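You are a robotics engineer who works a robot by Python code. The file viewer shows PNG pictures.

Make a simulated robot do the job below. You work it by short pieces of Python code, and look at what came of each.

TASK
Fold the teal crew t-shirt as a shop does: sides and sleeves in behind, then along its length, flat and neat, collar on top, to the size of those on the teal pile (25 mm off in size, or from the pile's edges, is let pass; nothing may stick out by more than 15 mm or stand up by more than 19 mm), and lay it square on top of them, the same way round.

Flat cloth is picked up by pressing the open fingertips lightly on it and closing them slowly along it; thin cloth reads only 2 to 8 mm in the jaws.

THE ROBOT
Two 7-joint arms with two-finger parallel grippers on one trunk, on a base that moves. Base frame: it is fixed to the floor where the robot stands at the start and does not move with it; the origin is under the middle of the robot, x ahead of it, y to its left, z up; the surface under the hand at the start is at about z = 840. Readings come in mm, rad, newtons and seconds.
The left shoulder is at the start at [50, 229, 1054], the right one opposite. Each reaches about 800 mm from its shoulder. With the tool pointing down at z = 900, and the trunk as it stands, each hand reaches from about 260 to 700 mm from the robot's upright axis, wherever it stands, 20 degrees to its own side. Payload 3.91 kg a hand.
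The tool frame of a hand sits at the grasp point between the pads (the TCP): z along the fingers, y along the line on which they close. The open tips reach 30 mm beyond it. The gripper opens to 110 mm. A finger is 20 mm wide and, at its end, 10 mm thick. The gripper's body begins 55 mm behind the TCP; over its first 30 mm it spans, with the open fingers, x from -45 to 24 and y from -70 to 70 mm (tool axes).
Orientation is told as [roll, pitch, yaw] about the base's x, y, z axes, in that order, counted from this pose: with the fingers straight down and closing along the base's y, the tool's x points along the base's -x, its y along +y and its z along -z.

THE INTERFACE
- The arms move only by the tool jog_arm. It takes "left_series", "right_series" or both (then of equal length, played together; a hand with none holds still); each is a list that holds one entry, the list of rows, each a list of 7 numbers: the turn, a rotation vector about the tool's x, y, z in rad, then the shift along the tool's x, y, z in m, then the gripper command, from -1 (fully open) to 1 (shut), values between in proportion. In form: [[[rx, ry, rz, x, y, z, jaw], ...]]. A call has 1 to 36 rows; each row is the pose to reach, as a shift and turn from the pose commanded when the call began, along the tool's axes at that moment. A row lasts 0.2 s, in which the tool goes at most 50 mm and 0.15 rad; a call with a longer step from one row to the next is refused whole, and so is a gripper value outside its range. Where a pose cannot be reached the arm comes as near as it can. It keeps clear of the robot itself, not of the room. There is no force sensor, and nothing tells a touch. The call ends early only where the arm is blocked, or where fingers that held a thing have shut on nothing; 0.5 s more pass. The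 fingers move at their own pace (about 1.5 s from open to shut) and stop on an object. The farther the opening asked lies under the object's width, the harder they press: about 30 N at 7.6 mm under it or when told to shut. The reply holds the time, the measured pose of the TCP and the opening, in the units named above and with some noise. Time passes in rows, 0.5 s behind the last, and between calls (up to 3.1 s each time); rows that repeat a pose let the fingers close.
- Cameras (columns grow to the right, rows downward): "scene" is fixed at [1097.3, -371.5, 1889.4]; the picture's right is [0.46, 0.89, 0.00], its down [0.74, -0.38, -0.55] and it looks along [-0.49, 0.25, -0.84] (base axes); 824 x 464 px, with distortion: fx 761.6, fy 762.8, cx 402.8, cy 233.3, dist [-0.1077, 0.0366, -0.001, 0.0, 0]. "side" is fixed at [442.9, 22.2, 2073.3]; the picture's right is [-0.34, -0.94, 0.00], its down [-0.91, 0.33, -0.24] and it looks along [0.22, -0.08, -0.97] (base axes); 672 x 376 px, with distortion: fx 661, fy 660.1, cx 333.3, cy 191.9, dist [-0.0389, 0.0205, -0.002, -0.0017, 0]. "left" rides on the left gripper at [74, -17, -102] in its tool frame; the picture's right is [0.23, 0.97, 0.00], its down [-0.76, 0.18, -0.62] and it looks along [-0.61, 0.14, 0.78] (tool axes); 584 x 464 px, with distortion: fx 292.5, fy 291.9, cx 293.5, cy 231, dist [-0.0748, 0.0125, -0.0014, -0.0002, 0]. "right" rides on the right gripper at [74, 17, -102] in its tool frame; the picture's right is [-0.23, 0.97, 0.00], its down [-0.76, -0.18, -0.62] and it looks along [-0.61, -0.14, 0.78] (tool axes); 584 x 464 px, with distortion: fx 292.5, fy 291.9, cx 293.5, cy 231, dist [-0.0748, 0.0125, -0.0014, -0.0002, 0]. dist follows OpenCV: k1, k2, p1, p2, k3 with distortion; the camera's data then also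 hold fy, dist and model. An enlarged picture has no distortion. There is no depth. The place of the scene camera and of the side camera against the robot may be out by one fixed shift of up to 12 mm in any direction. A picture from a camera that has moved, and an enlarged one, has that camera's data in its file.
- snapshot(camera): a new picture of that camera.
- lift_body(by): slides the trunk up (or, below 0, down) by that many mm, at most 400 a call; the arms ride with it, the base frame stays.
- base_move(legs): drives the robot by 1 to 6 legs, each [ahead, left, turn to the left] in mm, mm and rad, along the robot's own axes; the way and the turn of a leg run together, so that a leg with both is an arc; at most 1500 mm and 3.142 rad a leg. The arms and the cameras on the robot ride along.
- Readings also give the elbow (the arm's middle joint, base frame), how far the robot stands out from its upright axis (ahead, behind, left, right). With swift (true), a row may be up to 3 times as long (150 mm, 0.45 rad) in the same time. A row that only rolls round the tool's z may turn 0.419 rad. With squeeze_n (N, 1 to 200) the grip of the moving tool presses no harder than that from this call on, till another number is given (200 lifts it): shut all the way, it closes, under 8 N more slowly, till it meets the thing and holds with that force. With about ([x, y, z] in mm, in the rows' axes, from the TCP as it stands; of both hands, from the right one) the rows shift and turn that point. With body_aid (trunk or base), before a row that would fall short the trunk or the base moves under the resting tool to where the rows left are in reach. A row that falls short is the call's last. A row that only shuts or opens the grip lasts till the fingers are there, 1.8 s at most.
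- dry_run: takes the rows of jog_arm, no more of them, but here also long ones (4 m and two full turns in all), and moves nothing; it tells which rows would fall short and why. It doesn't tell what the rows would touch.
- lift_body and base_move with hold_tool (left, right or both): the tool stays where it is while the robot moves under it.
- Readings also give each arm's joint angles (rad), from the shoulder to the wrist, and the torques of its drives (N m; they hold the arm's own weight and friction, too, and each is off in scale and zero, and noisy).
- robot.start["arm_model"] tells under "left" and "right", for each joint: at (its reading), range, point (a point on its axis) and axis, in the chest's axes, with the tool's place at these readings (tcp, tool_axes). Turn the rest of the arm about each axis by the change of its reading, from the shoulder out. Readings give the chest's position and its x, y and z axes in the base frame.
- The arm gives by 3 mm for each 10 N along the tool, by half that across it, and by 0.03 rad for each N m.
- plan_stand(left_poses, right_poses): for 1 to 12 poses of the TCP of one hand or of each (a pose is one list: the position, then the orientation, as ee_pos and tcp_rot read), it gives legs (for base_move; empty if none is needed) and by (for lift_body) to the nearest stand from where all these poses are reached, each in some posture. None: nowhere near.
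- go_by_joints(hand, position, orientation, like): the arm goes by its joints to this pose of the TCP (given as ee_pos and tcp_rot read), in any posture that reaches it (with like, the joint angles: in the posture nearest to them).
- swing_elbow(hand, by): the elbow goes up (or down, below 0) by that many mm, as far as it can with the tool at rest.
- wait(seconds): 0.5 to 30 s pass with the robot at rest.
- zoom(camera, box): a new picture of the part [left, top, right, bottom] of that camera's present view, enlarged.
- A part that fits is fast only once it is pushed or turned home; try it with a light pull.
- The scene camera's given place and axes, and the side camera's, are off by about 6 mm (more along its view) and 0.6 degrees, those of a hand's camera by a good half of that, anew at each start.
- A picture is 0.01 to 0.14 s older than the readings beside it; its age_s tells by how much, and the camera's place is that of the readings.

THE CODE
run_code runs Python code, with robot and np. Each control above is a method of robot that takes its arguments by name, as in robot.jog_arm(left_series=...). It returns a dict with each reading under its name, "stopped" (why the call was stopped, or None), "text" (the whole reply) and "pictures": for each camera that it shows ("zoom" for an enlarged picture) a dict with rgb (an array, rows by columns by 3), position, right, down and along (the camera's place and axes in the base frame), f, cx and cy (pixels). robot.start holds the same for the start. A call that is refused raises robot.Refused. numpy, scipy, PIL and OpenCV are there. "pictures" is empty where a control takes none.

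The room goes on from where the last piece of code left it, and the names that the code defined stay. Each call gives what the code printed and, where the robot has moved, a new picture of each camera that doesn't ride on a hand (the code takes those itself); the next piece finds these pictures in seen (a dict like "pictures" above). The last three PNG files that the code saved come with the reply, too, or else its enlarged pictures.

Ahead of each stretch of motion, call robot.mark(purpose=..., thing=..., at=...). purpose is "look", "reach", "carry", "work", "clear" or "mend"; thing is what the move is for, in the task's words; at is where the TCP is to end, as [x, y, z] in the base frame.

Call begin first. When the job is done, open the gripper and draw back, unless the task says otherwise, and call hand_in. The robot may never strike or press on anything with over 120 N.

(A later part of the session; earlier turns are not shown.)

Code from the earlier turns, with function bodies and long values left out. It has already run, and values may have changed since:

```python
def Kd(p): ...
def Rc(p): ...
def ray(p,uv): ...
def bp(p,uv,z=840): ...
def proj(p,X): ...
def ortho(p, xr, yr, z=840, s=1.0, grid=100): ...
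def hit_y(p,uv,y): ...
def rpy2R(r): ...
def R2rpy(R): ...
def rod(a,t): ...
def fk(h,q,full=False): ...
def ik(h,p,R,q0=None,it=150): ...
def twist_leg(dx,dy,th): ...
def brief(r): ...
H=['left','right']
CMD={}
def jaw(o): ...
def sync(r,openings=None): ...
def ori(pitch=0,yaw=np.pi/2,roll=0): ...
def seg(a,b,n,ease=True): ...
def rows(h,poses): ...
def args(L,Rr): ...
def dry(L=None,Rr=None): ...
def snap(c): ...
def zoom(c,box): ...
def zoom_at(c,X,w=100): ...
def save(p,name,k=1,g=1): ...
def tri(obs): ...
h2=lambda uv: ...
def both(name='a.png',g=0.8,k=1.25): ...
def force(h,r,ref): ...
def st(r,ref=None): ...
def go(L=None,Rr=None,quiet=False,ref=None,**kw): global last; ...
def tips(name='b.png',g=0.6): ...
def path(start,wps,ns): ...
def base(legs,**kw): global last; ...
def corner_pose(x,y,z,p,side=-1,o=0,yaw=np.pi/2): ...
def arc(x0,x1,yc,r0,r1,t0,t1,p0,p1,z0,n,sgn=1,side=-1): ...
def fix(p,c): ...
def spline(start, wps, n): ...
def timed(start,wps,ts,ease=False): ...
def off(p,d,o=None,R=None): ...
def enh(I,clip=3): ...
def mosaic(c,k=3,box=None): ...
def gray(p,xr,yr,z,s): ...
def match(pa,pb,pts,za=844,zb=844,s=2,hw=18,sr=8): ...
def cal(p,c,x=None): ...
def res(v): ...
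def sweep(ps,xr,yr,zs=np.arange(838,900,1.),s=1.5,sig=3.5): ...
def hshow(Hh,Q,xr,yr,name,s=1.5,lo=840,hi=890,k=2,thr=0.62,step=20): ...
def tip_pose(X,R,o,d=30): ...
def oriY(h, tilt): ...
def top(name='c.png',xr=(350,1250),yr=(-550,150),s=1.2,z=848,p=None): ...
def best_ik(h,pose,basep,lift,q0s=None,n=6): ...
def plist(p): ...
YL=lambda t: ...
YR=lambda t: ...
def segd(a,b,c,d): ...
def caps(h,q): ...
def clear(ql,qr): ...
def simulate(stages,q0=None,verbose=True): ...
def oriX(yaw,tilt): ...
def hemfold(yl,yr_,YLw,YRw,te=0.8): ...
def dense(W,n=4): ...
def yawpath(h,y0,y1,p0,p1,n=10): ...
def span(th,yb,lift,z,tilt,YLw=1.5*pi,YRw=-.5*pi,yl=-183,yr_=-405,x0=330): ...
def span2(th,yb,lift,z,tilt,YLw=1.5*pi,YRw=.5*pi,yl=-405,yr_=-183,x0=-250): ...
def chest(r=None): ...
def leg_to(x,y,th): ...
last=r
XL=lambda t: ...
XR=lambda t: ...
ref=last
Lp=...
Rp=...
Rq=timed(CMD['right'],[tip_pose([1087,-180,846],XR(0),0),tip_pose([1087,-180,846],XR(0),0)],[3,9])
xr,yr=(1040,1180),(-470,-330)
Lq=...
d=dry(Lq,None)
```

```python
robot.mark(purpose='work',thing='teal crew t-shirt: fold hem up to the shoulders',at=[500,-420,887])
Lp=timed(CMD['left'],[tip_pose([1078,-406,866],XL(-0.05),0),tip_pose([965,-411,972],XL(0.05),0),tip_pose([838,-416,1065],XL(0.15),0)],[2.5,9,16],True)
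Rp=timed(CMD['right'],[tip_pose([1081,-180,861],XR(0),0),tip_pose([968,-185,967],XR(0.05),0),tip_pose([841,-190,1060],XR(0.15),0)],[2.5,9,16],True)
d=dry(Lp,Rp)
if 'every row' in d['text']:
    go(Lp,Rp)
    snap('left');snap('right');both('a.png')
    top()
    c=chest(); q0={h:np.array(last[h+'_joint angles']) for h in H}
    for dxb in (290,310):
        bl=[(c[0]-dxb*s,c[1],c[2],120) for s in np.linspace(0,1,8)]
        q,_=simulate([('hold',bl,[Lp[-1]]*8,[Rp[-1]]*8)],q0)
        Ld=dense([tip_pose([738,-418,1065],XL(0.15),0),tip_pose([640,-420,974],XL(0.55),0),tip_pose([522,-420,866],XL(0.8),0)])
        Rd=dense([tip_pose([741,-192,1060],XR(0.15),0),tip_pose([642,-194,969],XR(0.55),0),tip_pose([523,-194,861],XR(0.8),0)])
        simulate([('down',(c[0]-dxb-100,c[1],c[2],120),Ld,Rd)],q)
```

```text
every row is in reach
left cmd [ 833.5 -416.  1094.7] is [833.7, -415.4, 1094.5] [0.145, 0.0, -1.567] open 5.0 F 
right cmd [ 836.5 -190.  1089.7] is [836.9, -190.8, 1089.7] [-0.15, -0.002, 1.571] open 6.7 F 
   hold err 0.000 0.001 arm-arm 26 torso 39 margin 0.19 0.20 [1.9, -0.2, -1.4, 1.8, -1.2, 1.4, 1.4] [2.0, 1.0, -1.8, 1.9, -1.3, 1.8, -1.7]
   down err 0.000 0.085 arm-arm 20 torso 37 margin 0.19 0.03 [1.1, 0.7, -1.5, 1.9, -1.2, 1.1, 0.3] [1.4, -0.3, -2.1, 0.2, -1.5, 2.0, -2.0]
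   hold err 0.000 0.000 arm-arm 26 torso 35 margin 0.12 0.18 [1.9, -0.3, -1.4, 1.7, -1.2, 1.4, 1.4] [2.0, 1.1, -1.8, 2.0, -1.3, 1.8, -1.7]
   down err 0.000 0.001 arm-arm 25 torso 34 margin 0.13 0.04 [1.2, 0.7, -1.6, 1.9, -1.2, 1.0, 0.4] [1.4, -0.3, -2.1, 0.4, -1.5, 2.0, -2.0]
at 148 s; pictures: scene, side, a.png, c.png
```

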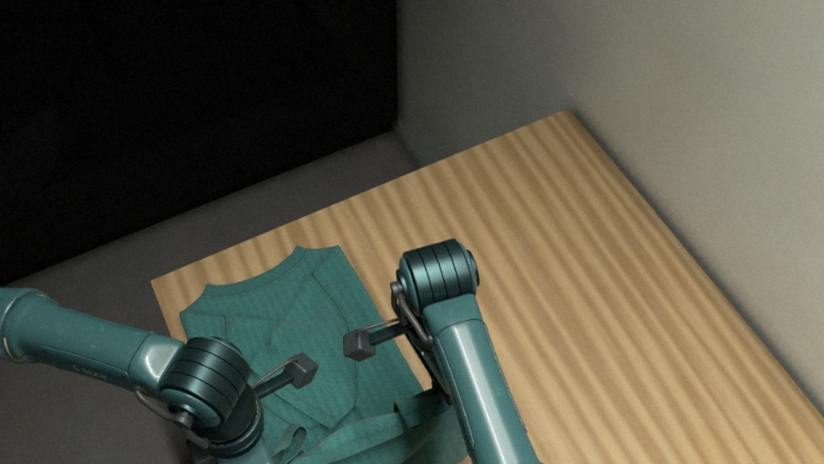

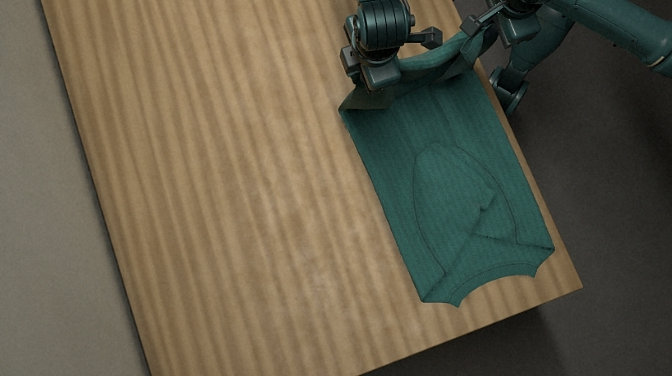

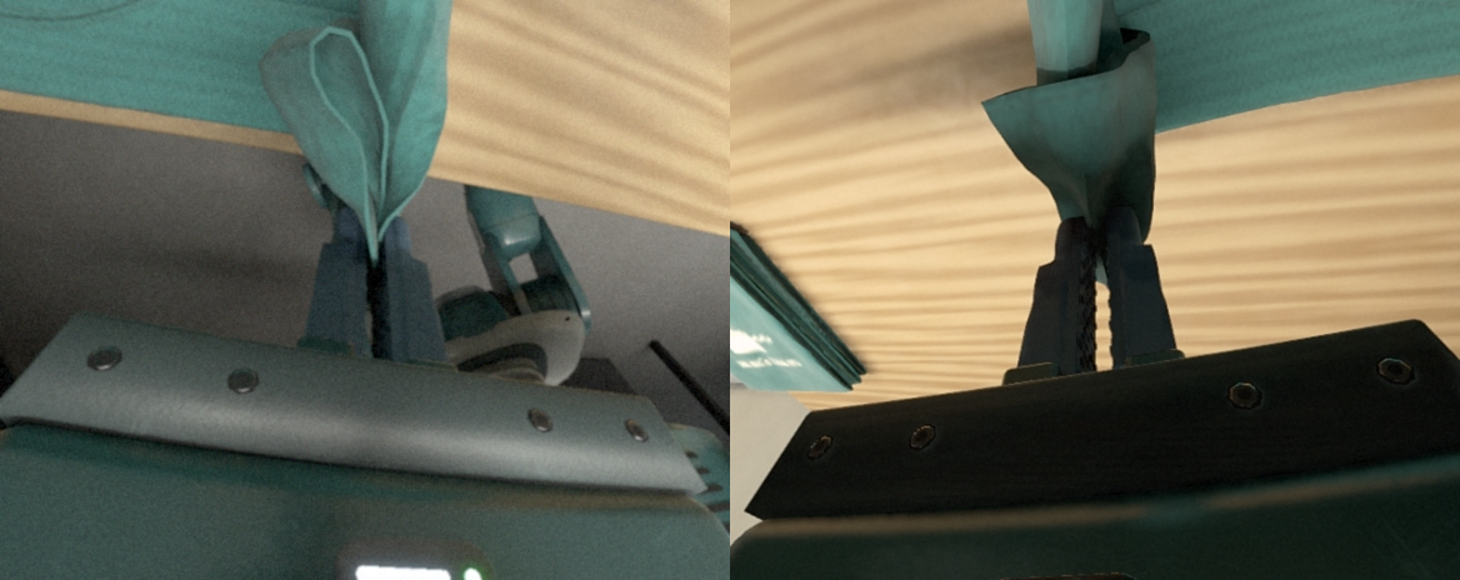

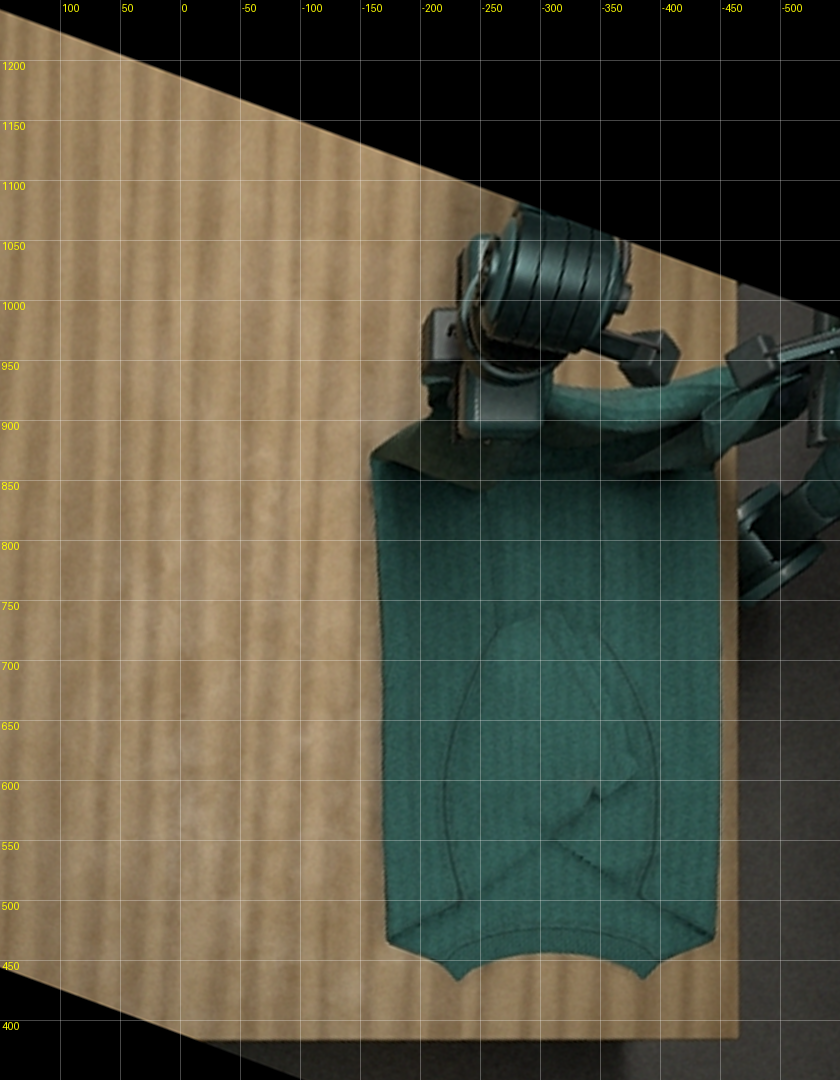

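```python
c=chest()
base([leg_to(c[0]-310,-673,2.15)],hold_tool='both')
c=chest(); dx=CMD['left'][0][0]-733.5
if last['stopped'] is None and abs(dx-100)<25:
    base([leg_to(c[0]-dx-5,c[1],c[2])])
snap('left');snap('right');both('a.png')
top()
Lp=timed(CMD['left'],[tip_pose([640,-419,978],XL(0.55),0),tip_pose([524,-420,868],XL(0.8),0)],[6,14],True)
Rp=timed(CMD['right'],[tip_pose([642,-193,973],XR(0.55),0),tip_pose([525,-194,863],XR(0.8),0)],[6,14],True)
d=dry(Lp,Rp)
```

```text
left cmd [ 832.3 -417.  1094.5] is [832.3, -417.0, 1094.5] [0.147, 0.0, -1.572] open 5.0 F 
right cmd [ 836.6 -191.2 1089.4] is [836.6, -191.2, 1089.4] [-0.153, 0.0, 1.566] open 6.7 F 
base [793.7, -676.8, 2.147] [791.4, -674.1, 1173.8] None {}
left cmd [ 723.8 -417.3 1094.6] is [723.8, -417.3, 1094.6] [0.15, 0.0, -1.571] open 5.0 F 
right cmd [ 728.1 -191.5 1089.5] is [728.1, -191.5, 1089.5] [-0.157, 0.0, 1.565] open 6.7 F 
base [684.6, -673.9, 2.143] [683.3, -674.5, 1173.9] None {}
every row is in reach
at 158 s; pictures: scene, side, a.png, c.png
```

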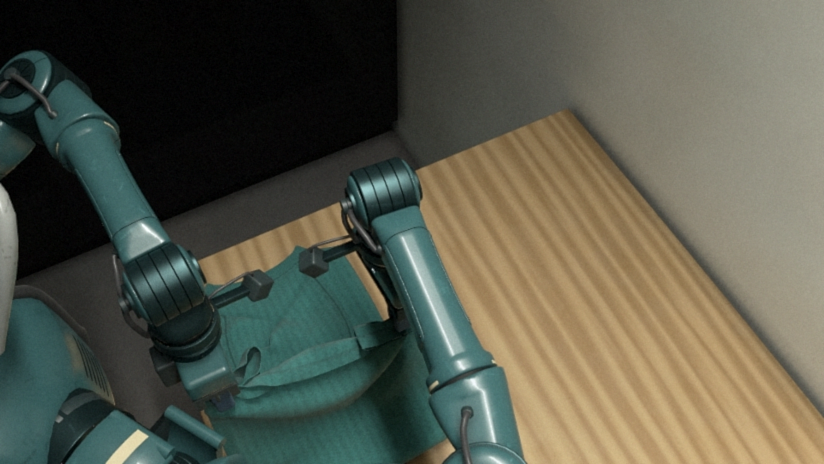

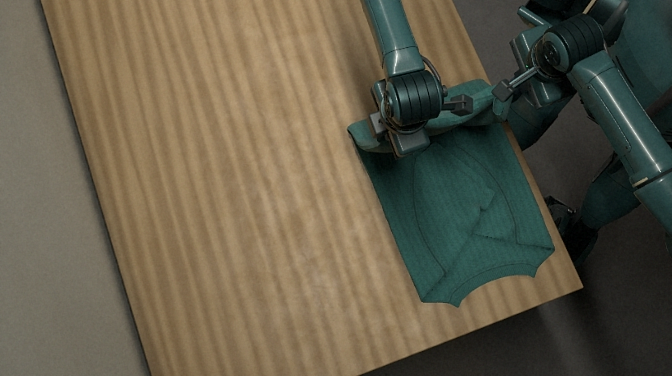

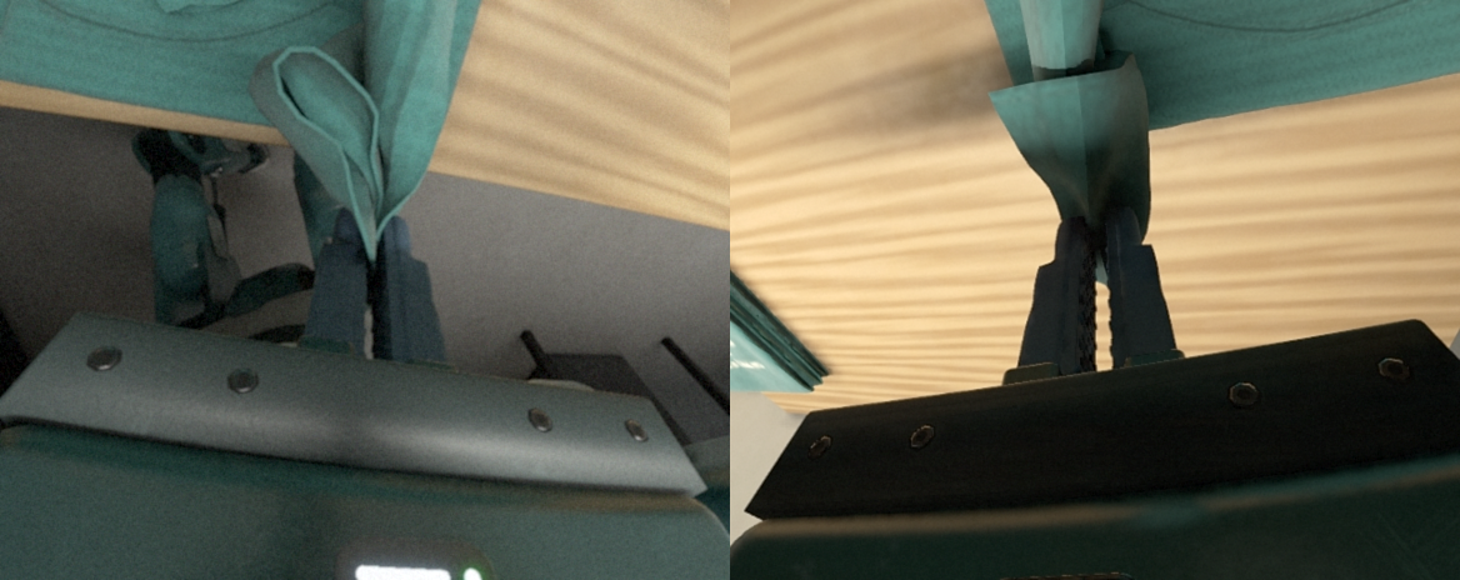

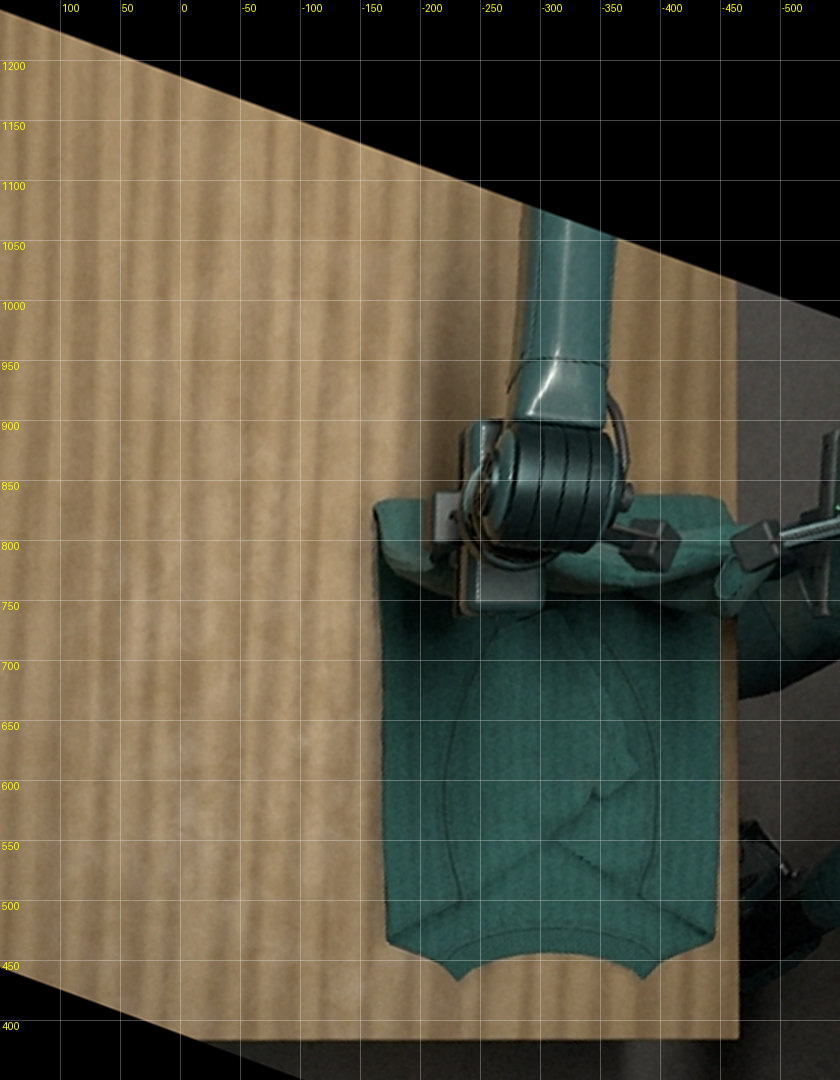

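```python
Lp=timed(CMD['left'],[tip_pose([678,-418,1052],XL(0.35),0),tip_pose([610,-419,988],XL(0.6),0),tip_pose([560,-420,922],XL(0.76),0),tip_pose([528,-420,868],XL(0.8),0)],[3,7.5,12,16],True)
Rp=timed(CMD['right'],[tip_pose([680,-192,1047],XR(0.35),0),tip_pose([612,-193,983],XR(0.6),0),tip_pose([561,-194,917],XR(0.76),0),tip_pose([529,-194,863],XR(0.8),0)],[3,7.5,12,16],True)
d=dry(Lp,Rp)
if 'every row' in d['text']:
    go(Lp,Rp)
    snap('left');snap('right');both('a.png')
    save(zoom('scene',[140,200,500,464]),'b.png',1.6,0.6)
    top(xr=(350,950),yr=(-550,-50),s=1.8,z=855)
```

```text
every row is in reach
left cmd [ 506.5 -420.   888.9] is [507.6, -419.6, 888.9] [0.792, 0.0, -1.573] open 5.0 F 
right cmd [ 507.5 -194.   883.9] is [509.0, -194.6, 884.1] [-0.796, -0.002, 1.576] open 6.2 F
at 161 s; pictures: scene, side, a.png, b.png, c.png
```

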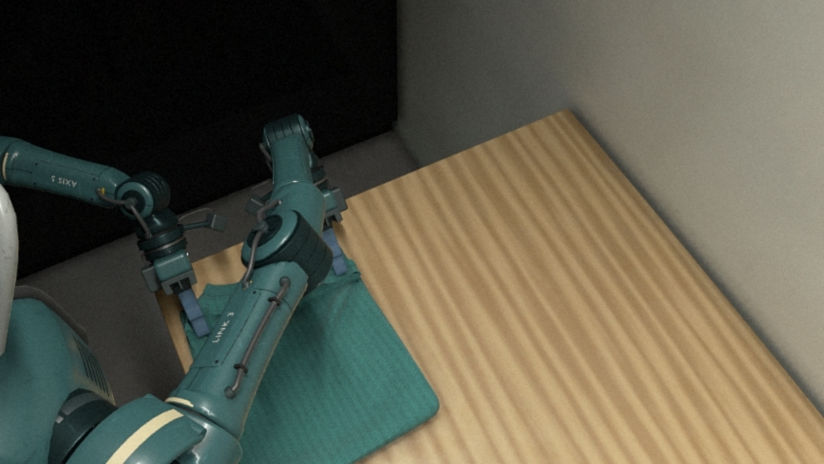

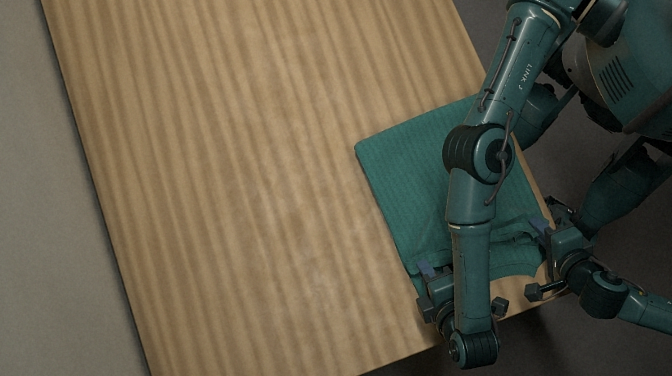

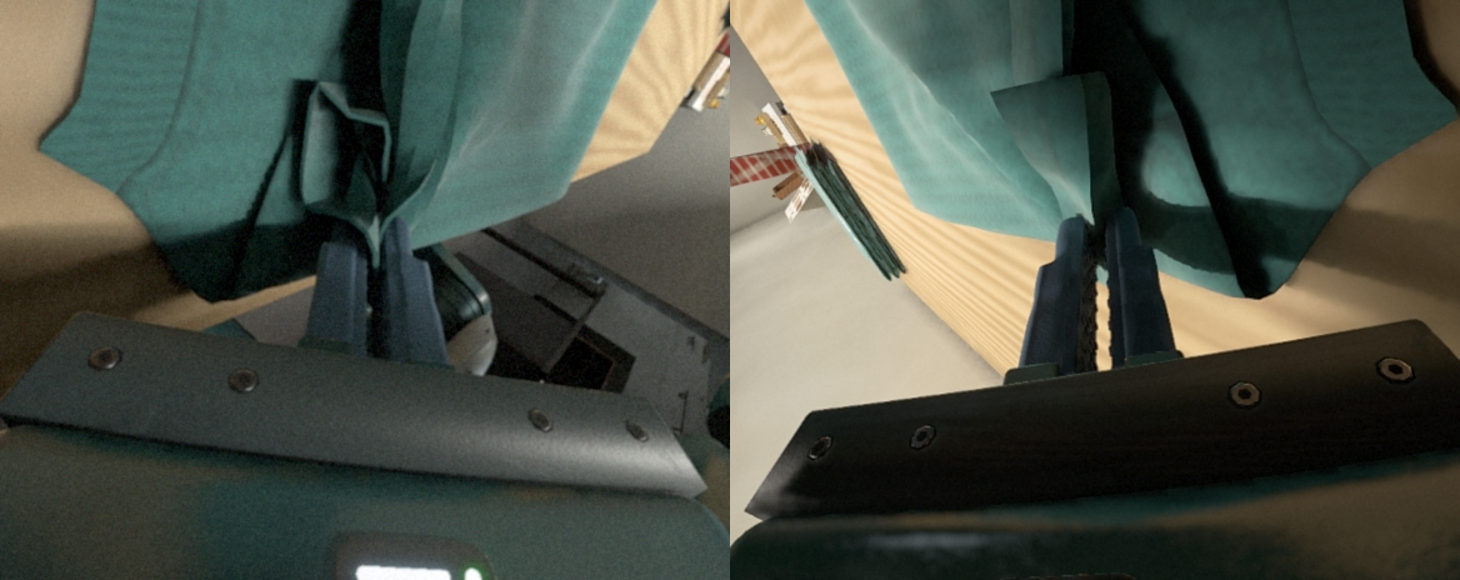

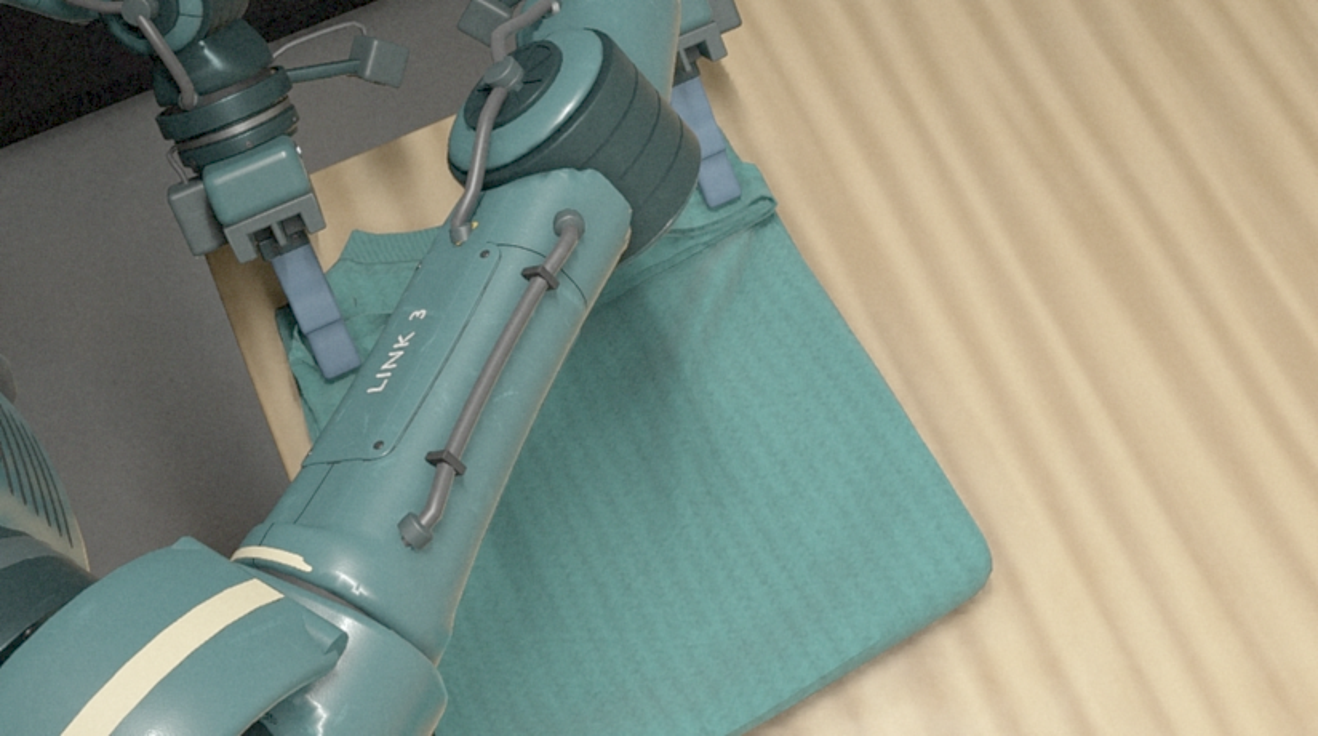

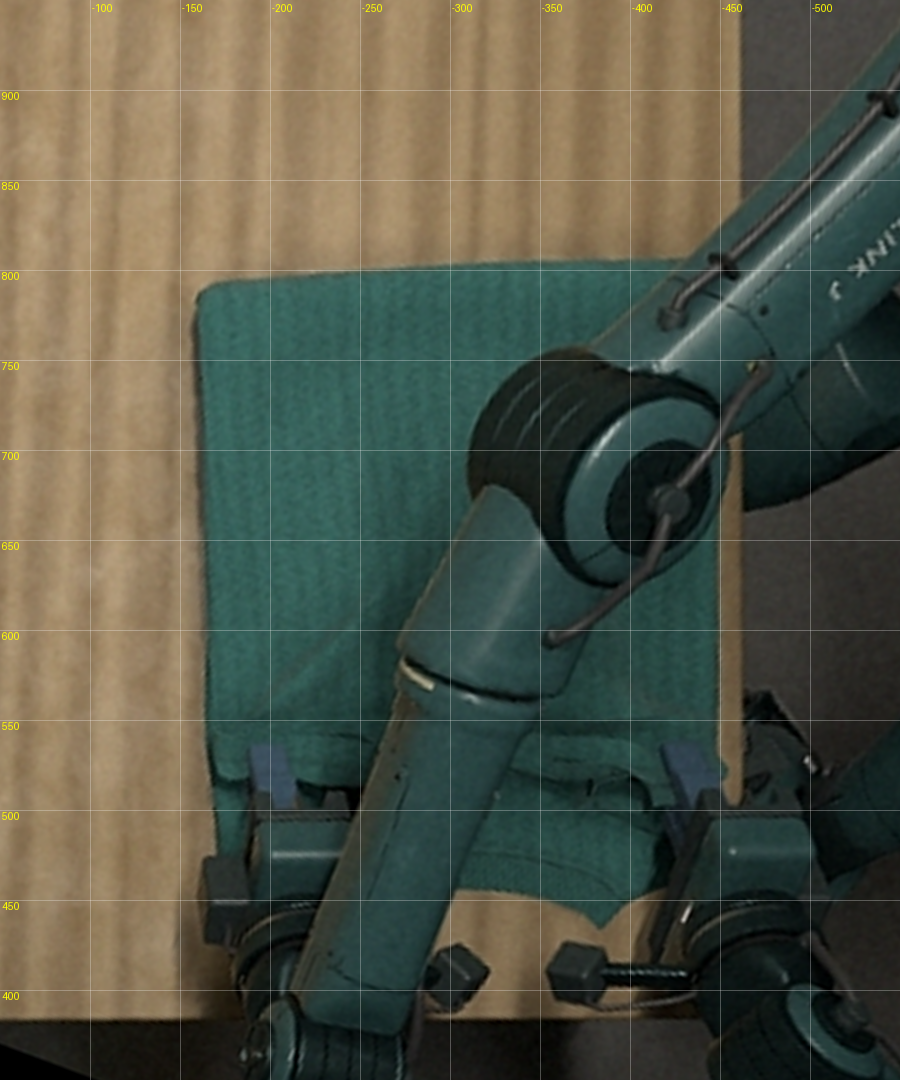

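```python
l0,r0=CMD['left'],CMD['right']
Lp=seg(l0,off(l0,[-16,0,-2]),3); Rp=seg(r0,off(r0,[-8,0,-2],R=XR(0.76)),3)
l1,r1=Lp[-1],Rp[-1]
L2=timed(l1,[off(l1,[6,0,8],28),off(l1,[-30,0,18],32,XL(0.68)),off(l1,[-25,0,80],50,XL(0.1))],[3,6,12])
R2=timed(r1,[off(r1,[6,0,8],28),off(r1,[-30,0,18],32,XR(0.58)),off(r1,[-25,0,80],50,XR(0.1))],[3,6,12])
d=dry(Lp+L2,Rp+R2)
if 'every row' in d['text']:
    go(Lp,Rp)
    robot.mark(purpose='clear',thing='teal crew t-shirt: hem',at=[466,-420,967])
    go(L2,R2)
    snap('left');snap('right');both('a.png')
    save(zoom('scene',[140,200,500,464]),'b.png',1.6,0.6)
    top(xr=(350,950),yr=(-550,-50),s=1.8,z=855)
```

```text
every row is in reach
left cmd [ 490.5 -420.   886.9] is [491.8, -418.7, 887.2] [0.792, -0.002, -1.573] open 5.0 F 
right cmd [ 499.5 -194.   881.9] is [500.0, -193.3, 882.3] [-0.761, 0.001, 1.572] open 6.2 F 
left cmd [ 465.5 -420.   966.9] is [466.4, -419.4, 966.9] [0.098, -0.002, -1.571] open 49.9 F 
right cmd [ 474.5 -194.   961.9] is [476.1, -193.5, 961.4] [-0.096, -0.002, 1.576] open 49.8 F
at 166 s; pictures: scene, side, a.png, b.png, c.png
```

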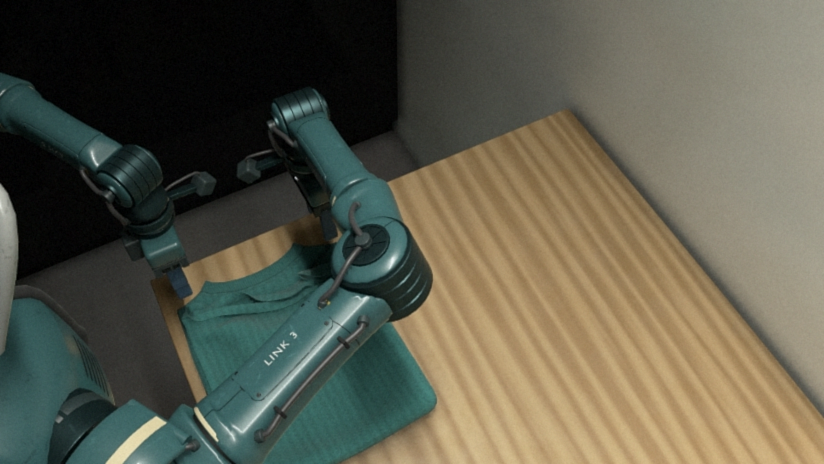

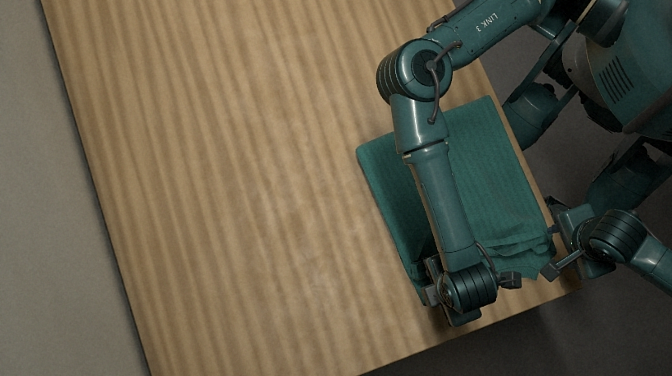

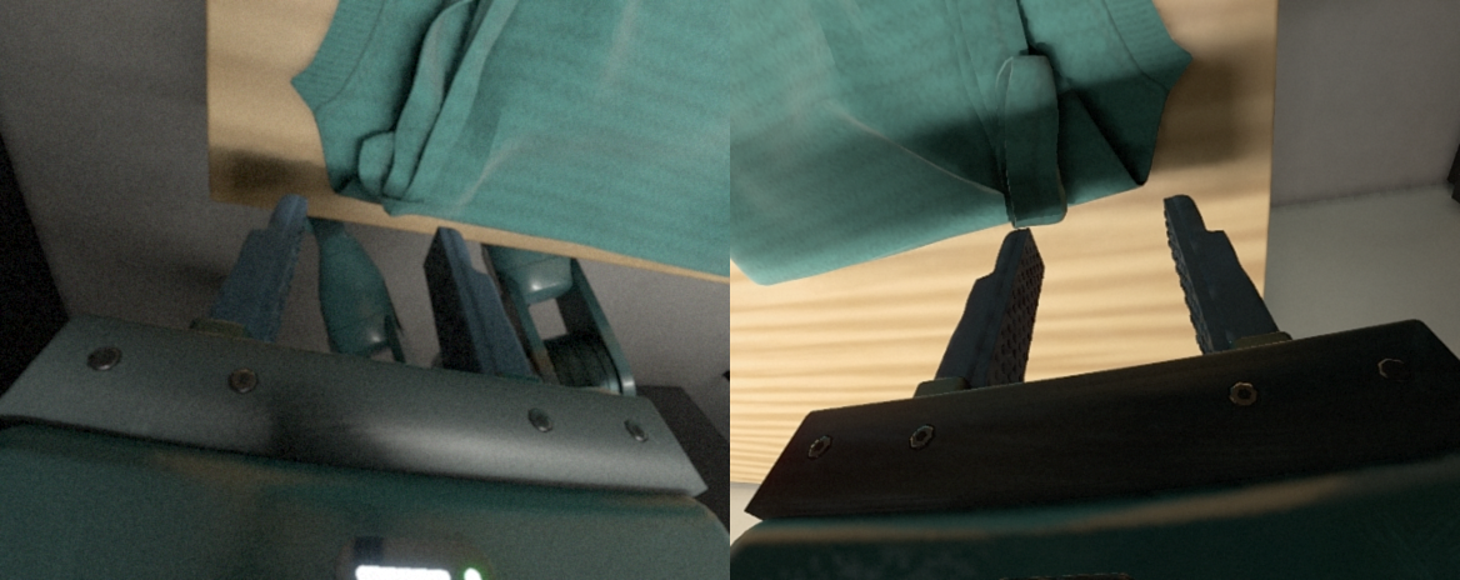

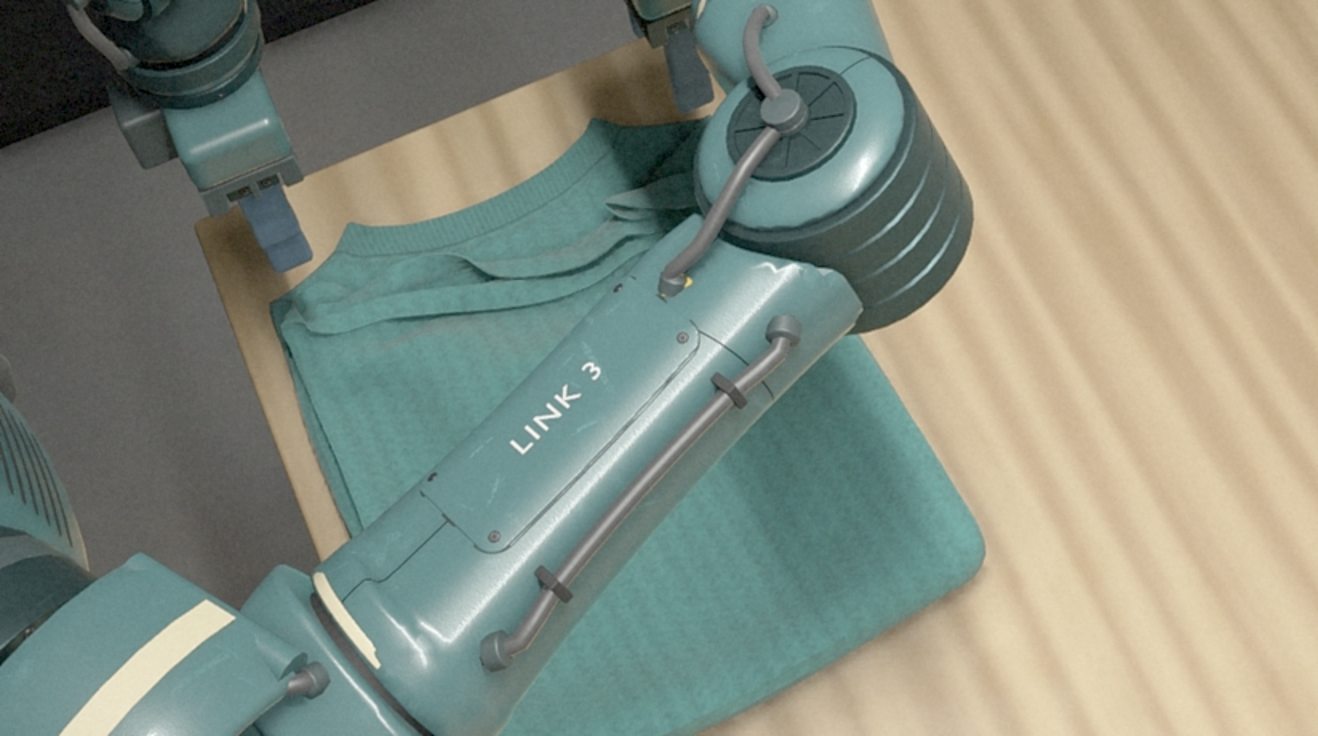

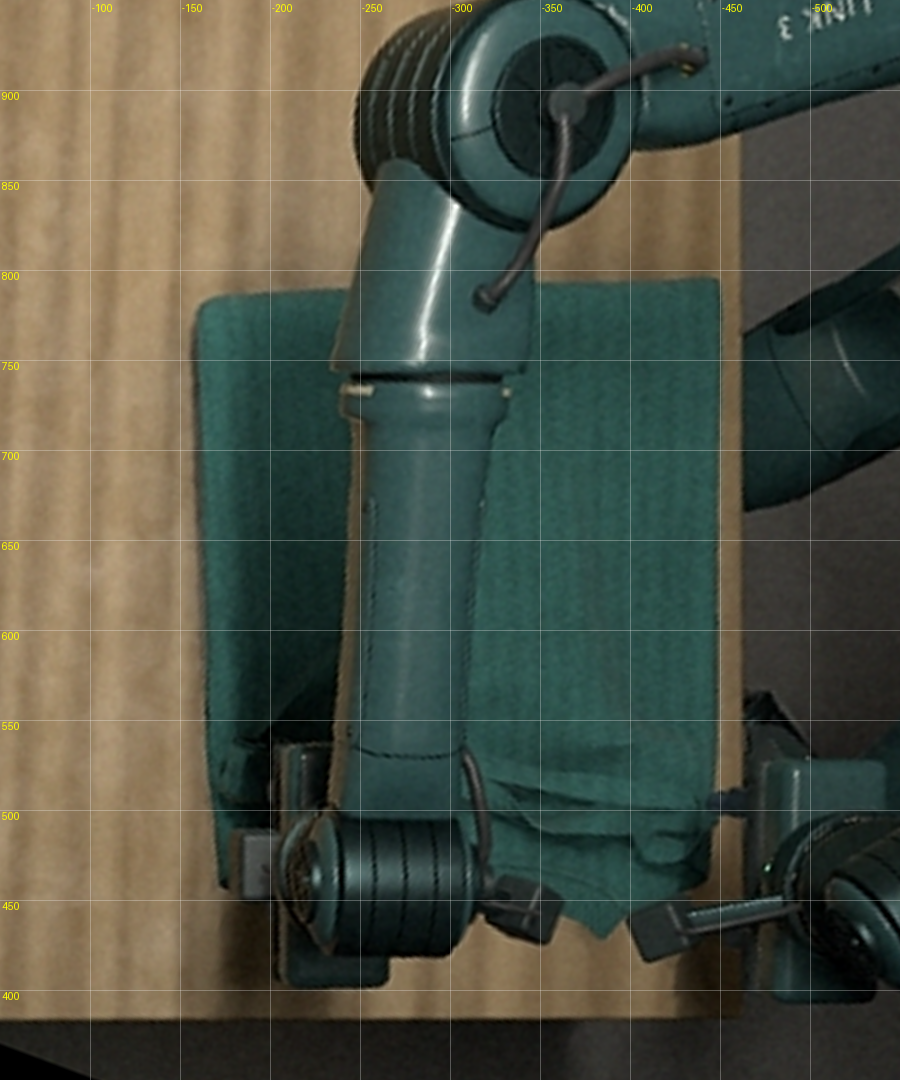

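```python
M6={c:cal(mosaic(c,k,b),c) for c,k,b in [('scene',4,[150,220,460,464]),('side',4,[340,80,580,330]),('left',2,[0,0,584,300]),('right',2,[0,0,584,300])]}
save(zoom('left',[200,0,440,190]),'a.png',2,0.7)
save(zoom('right',[130,0,390,200]),'b.png',2,0.7)
xr,yr=(410,620),(-470,-140)
Hh,Q=sweep([M6[c] for c in M6],xr,yr,zs=np.arange(838,905,1.),s=2,sig=2.5); hshow(Hh,Q,xr,yr,'c.png',s=2,k=2.2,step=10,hi=900,thr=0.66)
```

```text
at 166 s; pictures: a.png, b.png, c.png
```

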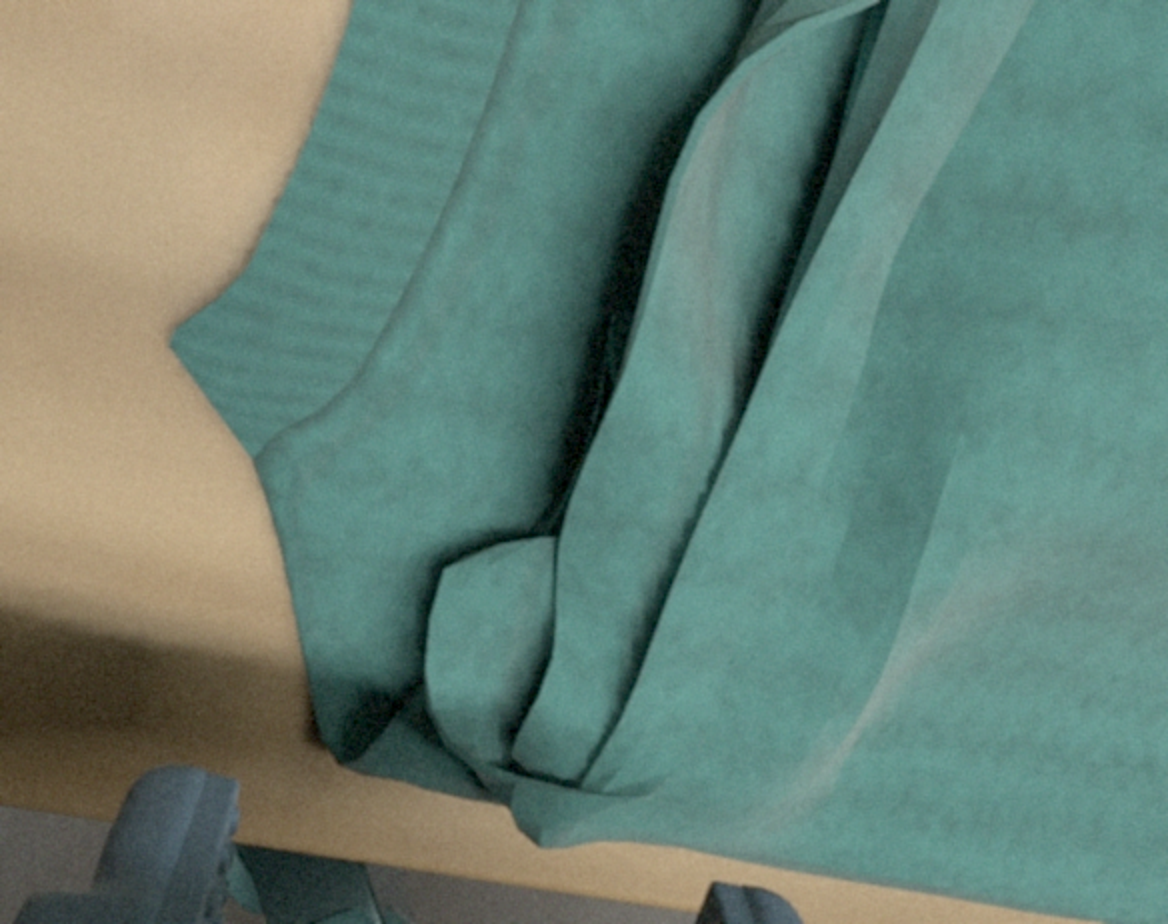

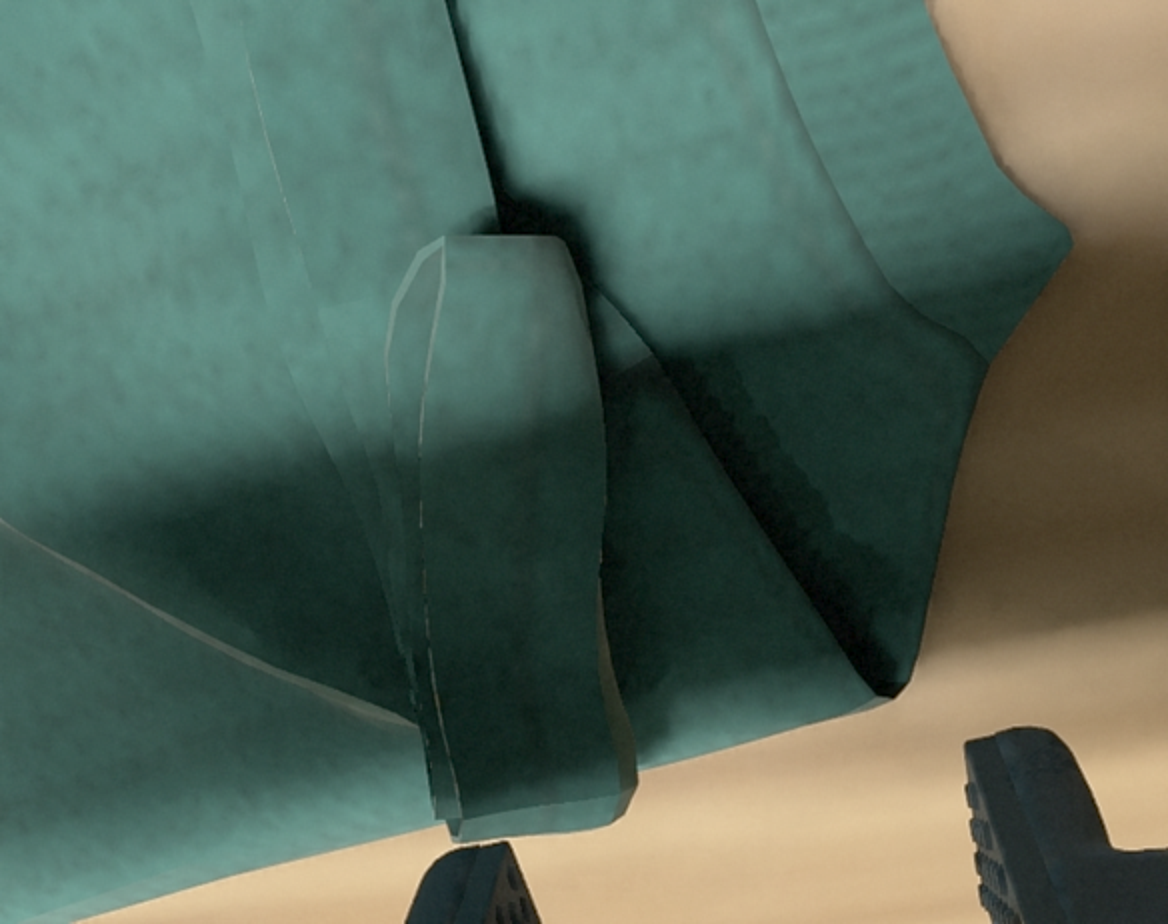

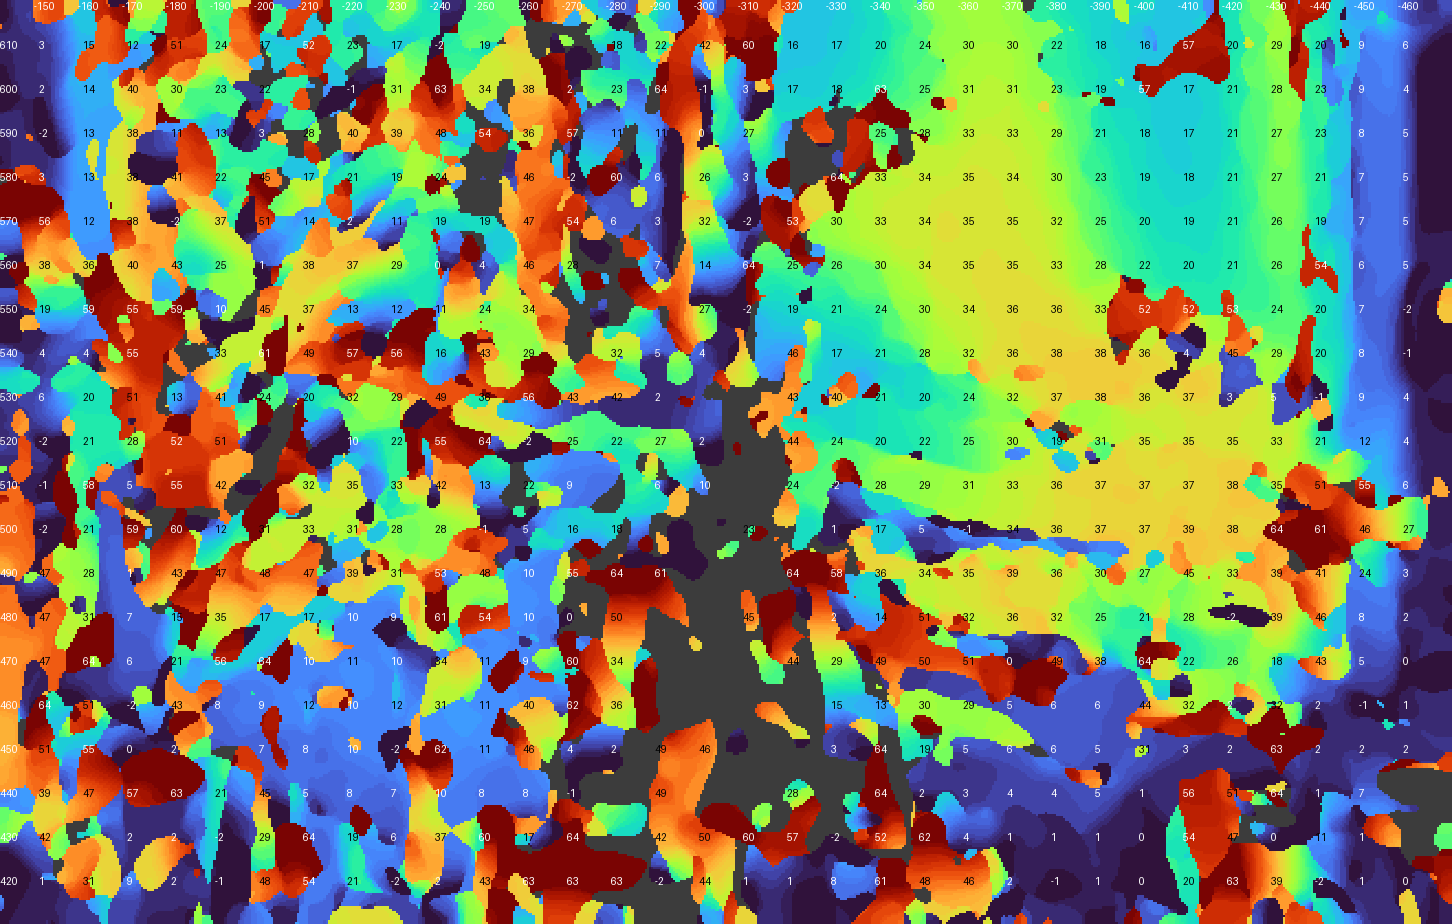

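```python
ps=mosaic('side',3,[330,60,672,376]); pc=mosaic('scene',3)
save(zoom('scene',[250,60,550,230]),'a.png',1.5,0.7)
snap('left');snap('right'); both('b.png')
top('c.png',(400,850),(-520,-100),2.2,z=858,p=cal(ps,'side'))
```

```text
at 166 s; pictures: a.png, b.png, c.png
```

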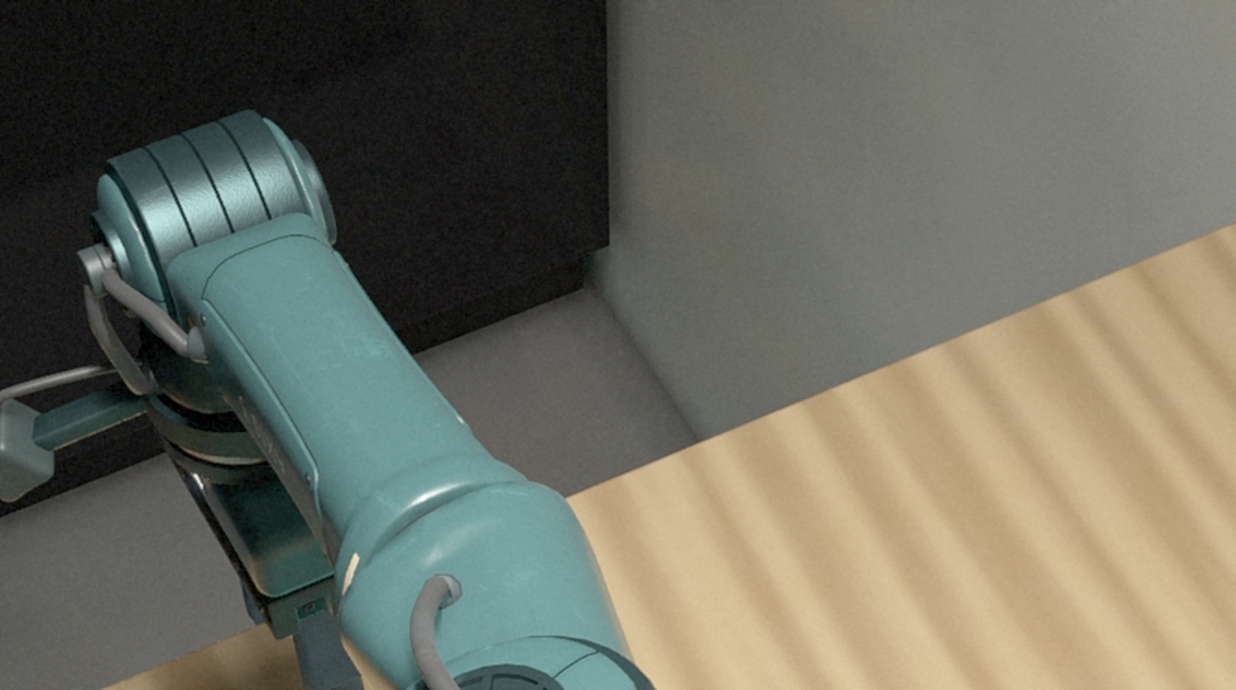

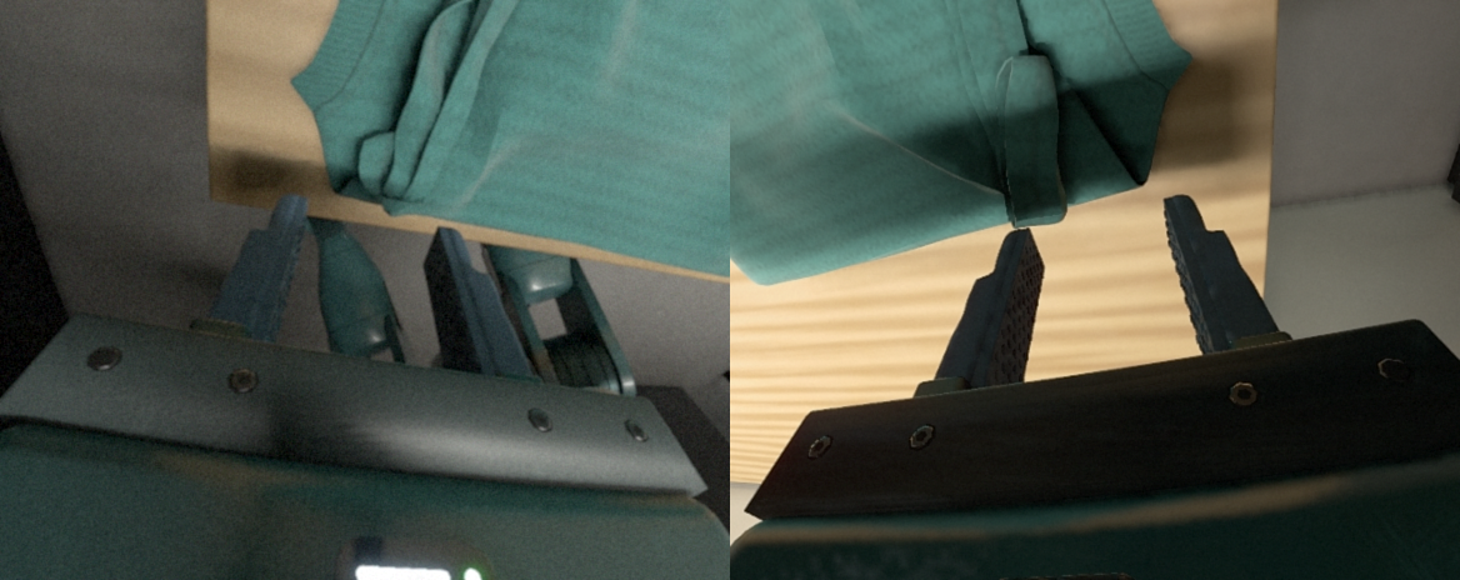

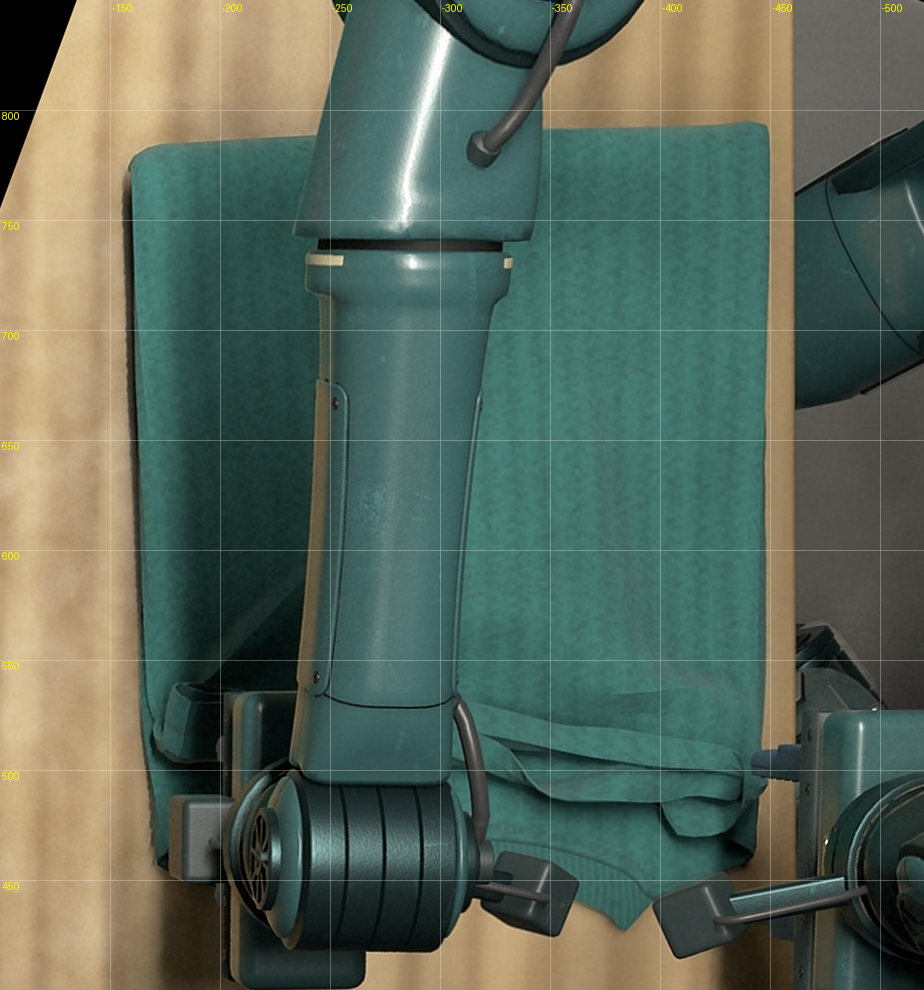

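```python
ml=mosaic('left',3,[150,0,520,220]); mr=mosaic('right',3,[60,0,430,220])
save(ml,'a.png',1.1,0.75); save(mr,'b.png',1.1,0.6)
I=ortho(cal(pc,'scene'),(400,680),(-500,-120),z=860,s=3,grid=50); I.save('c.png')
```

```text
at 166 s; pictures: a.png, b.png, c.png
```

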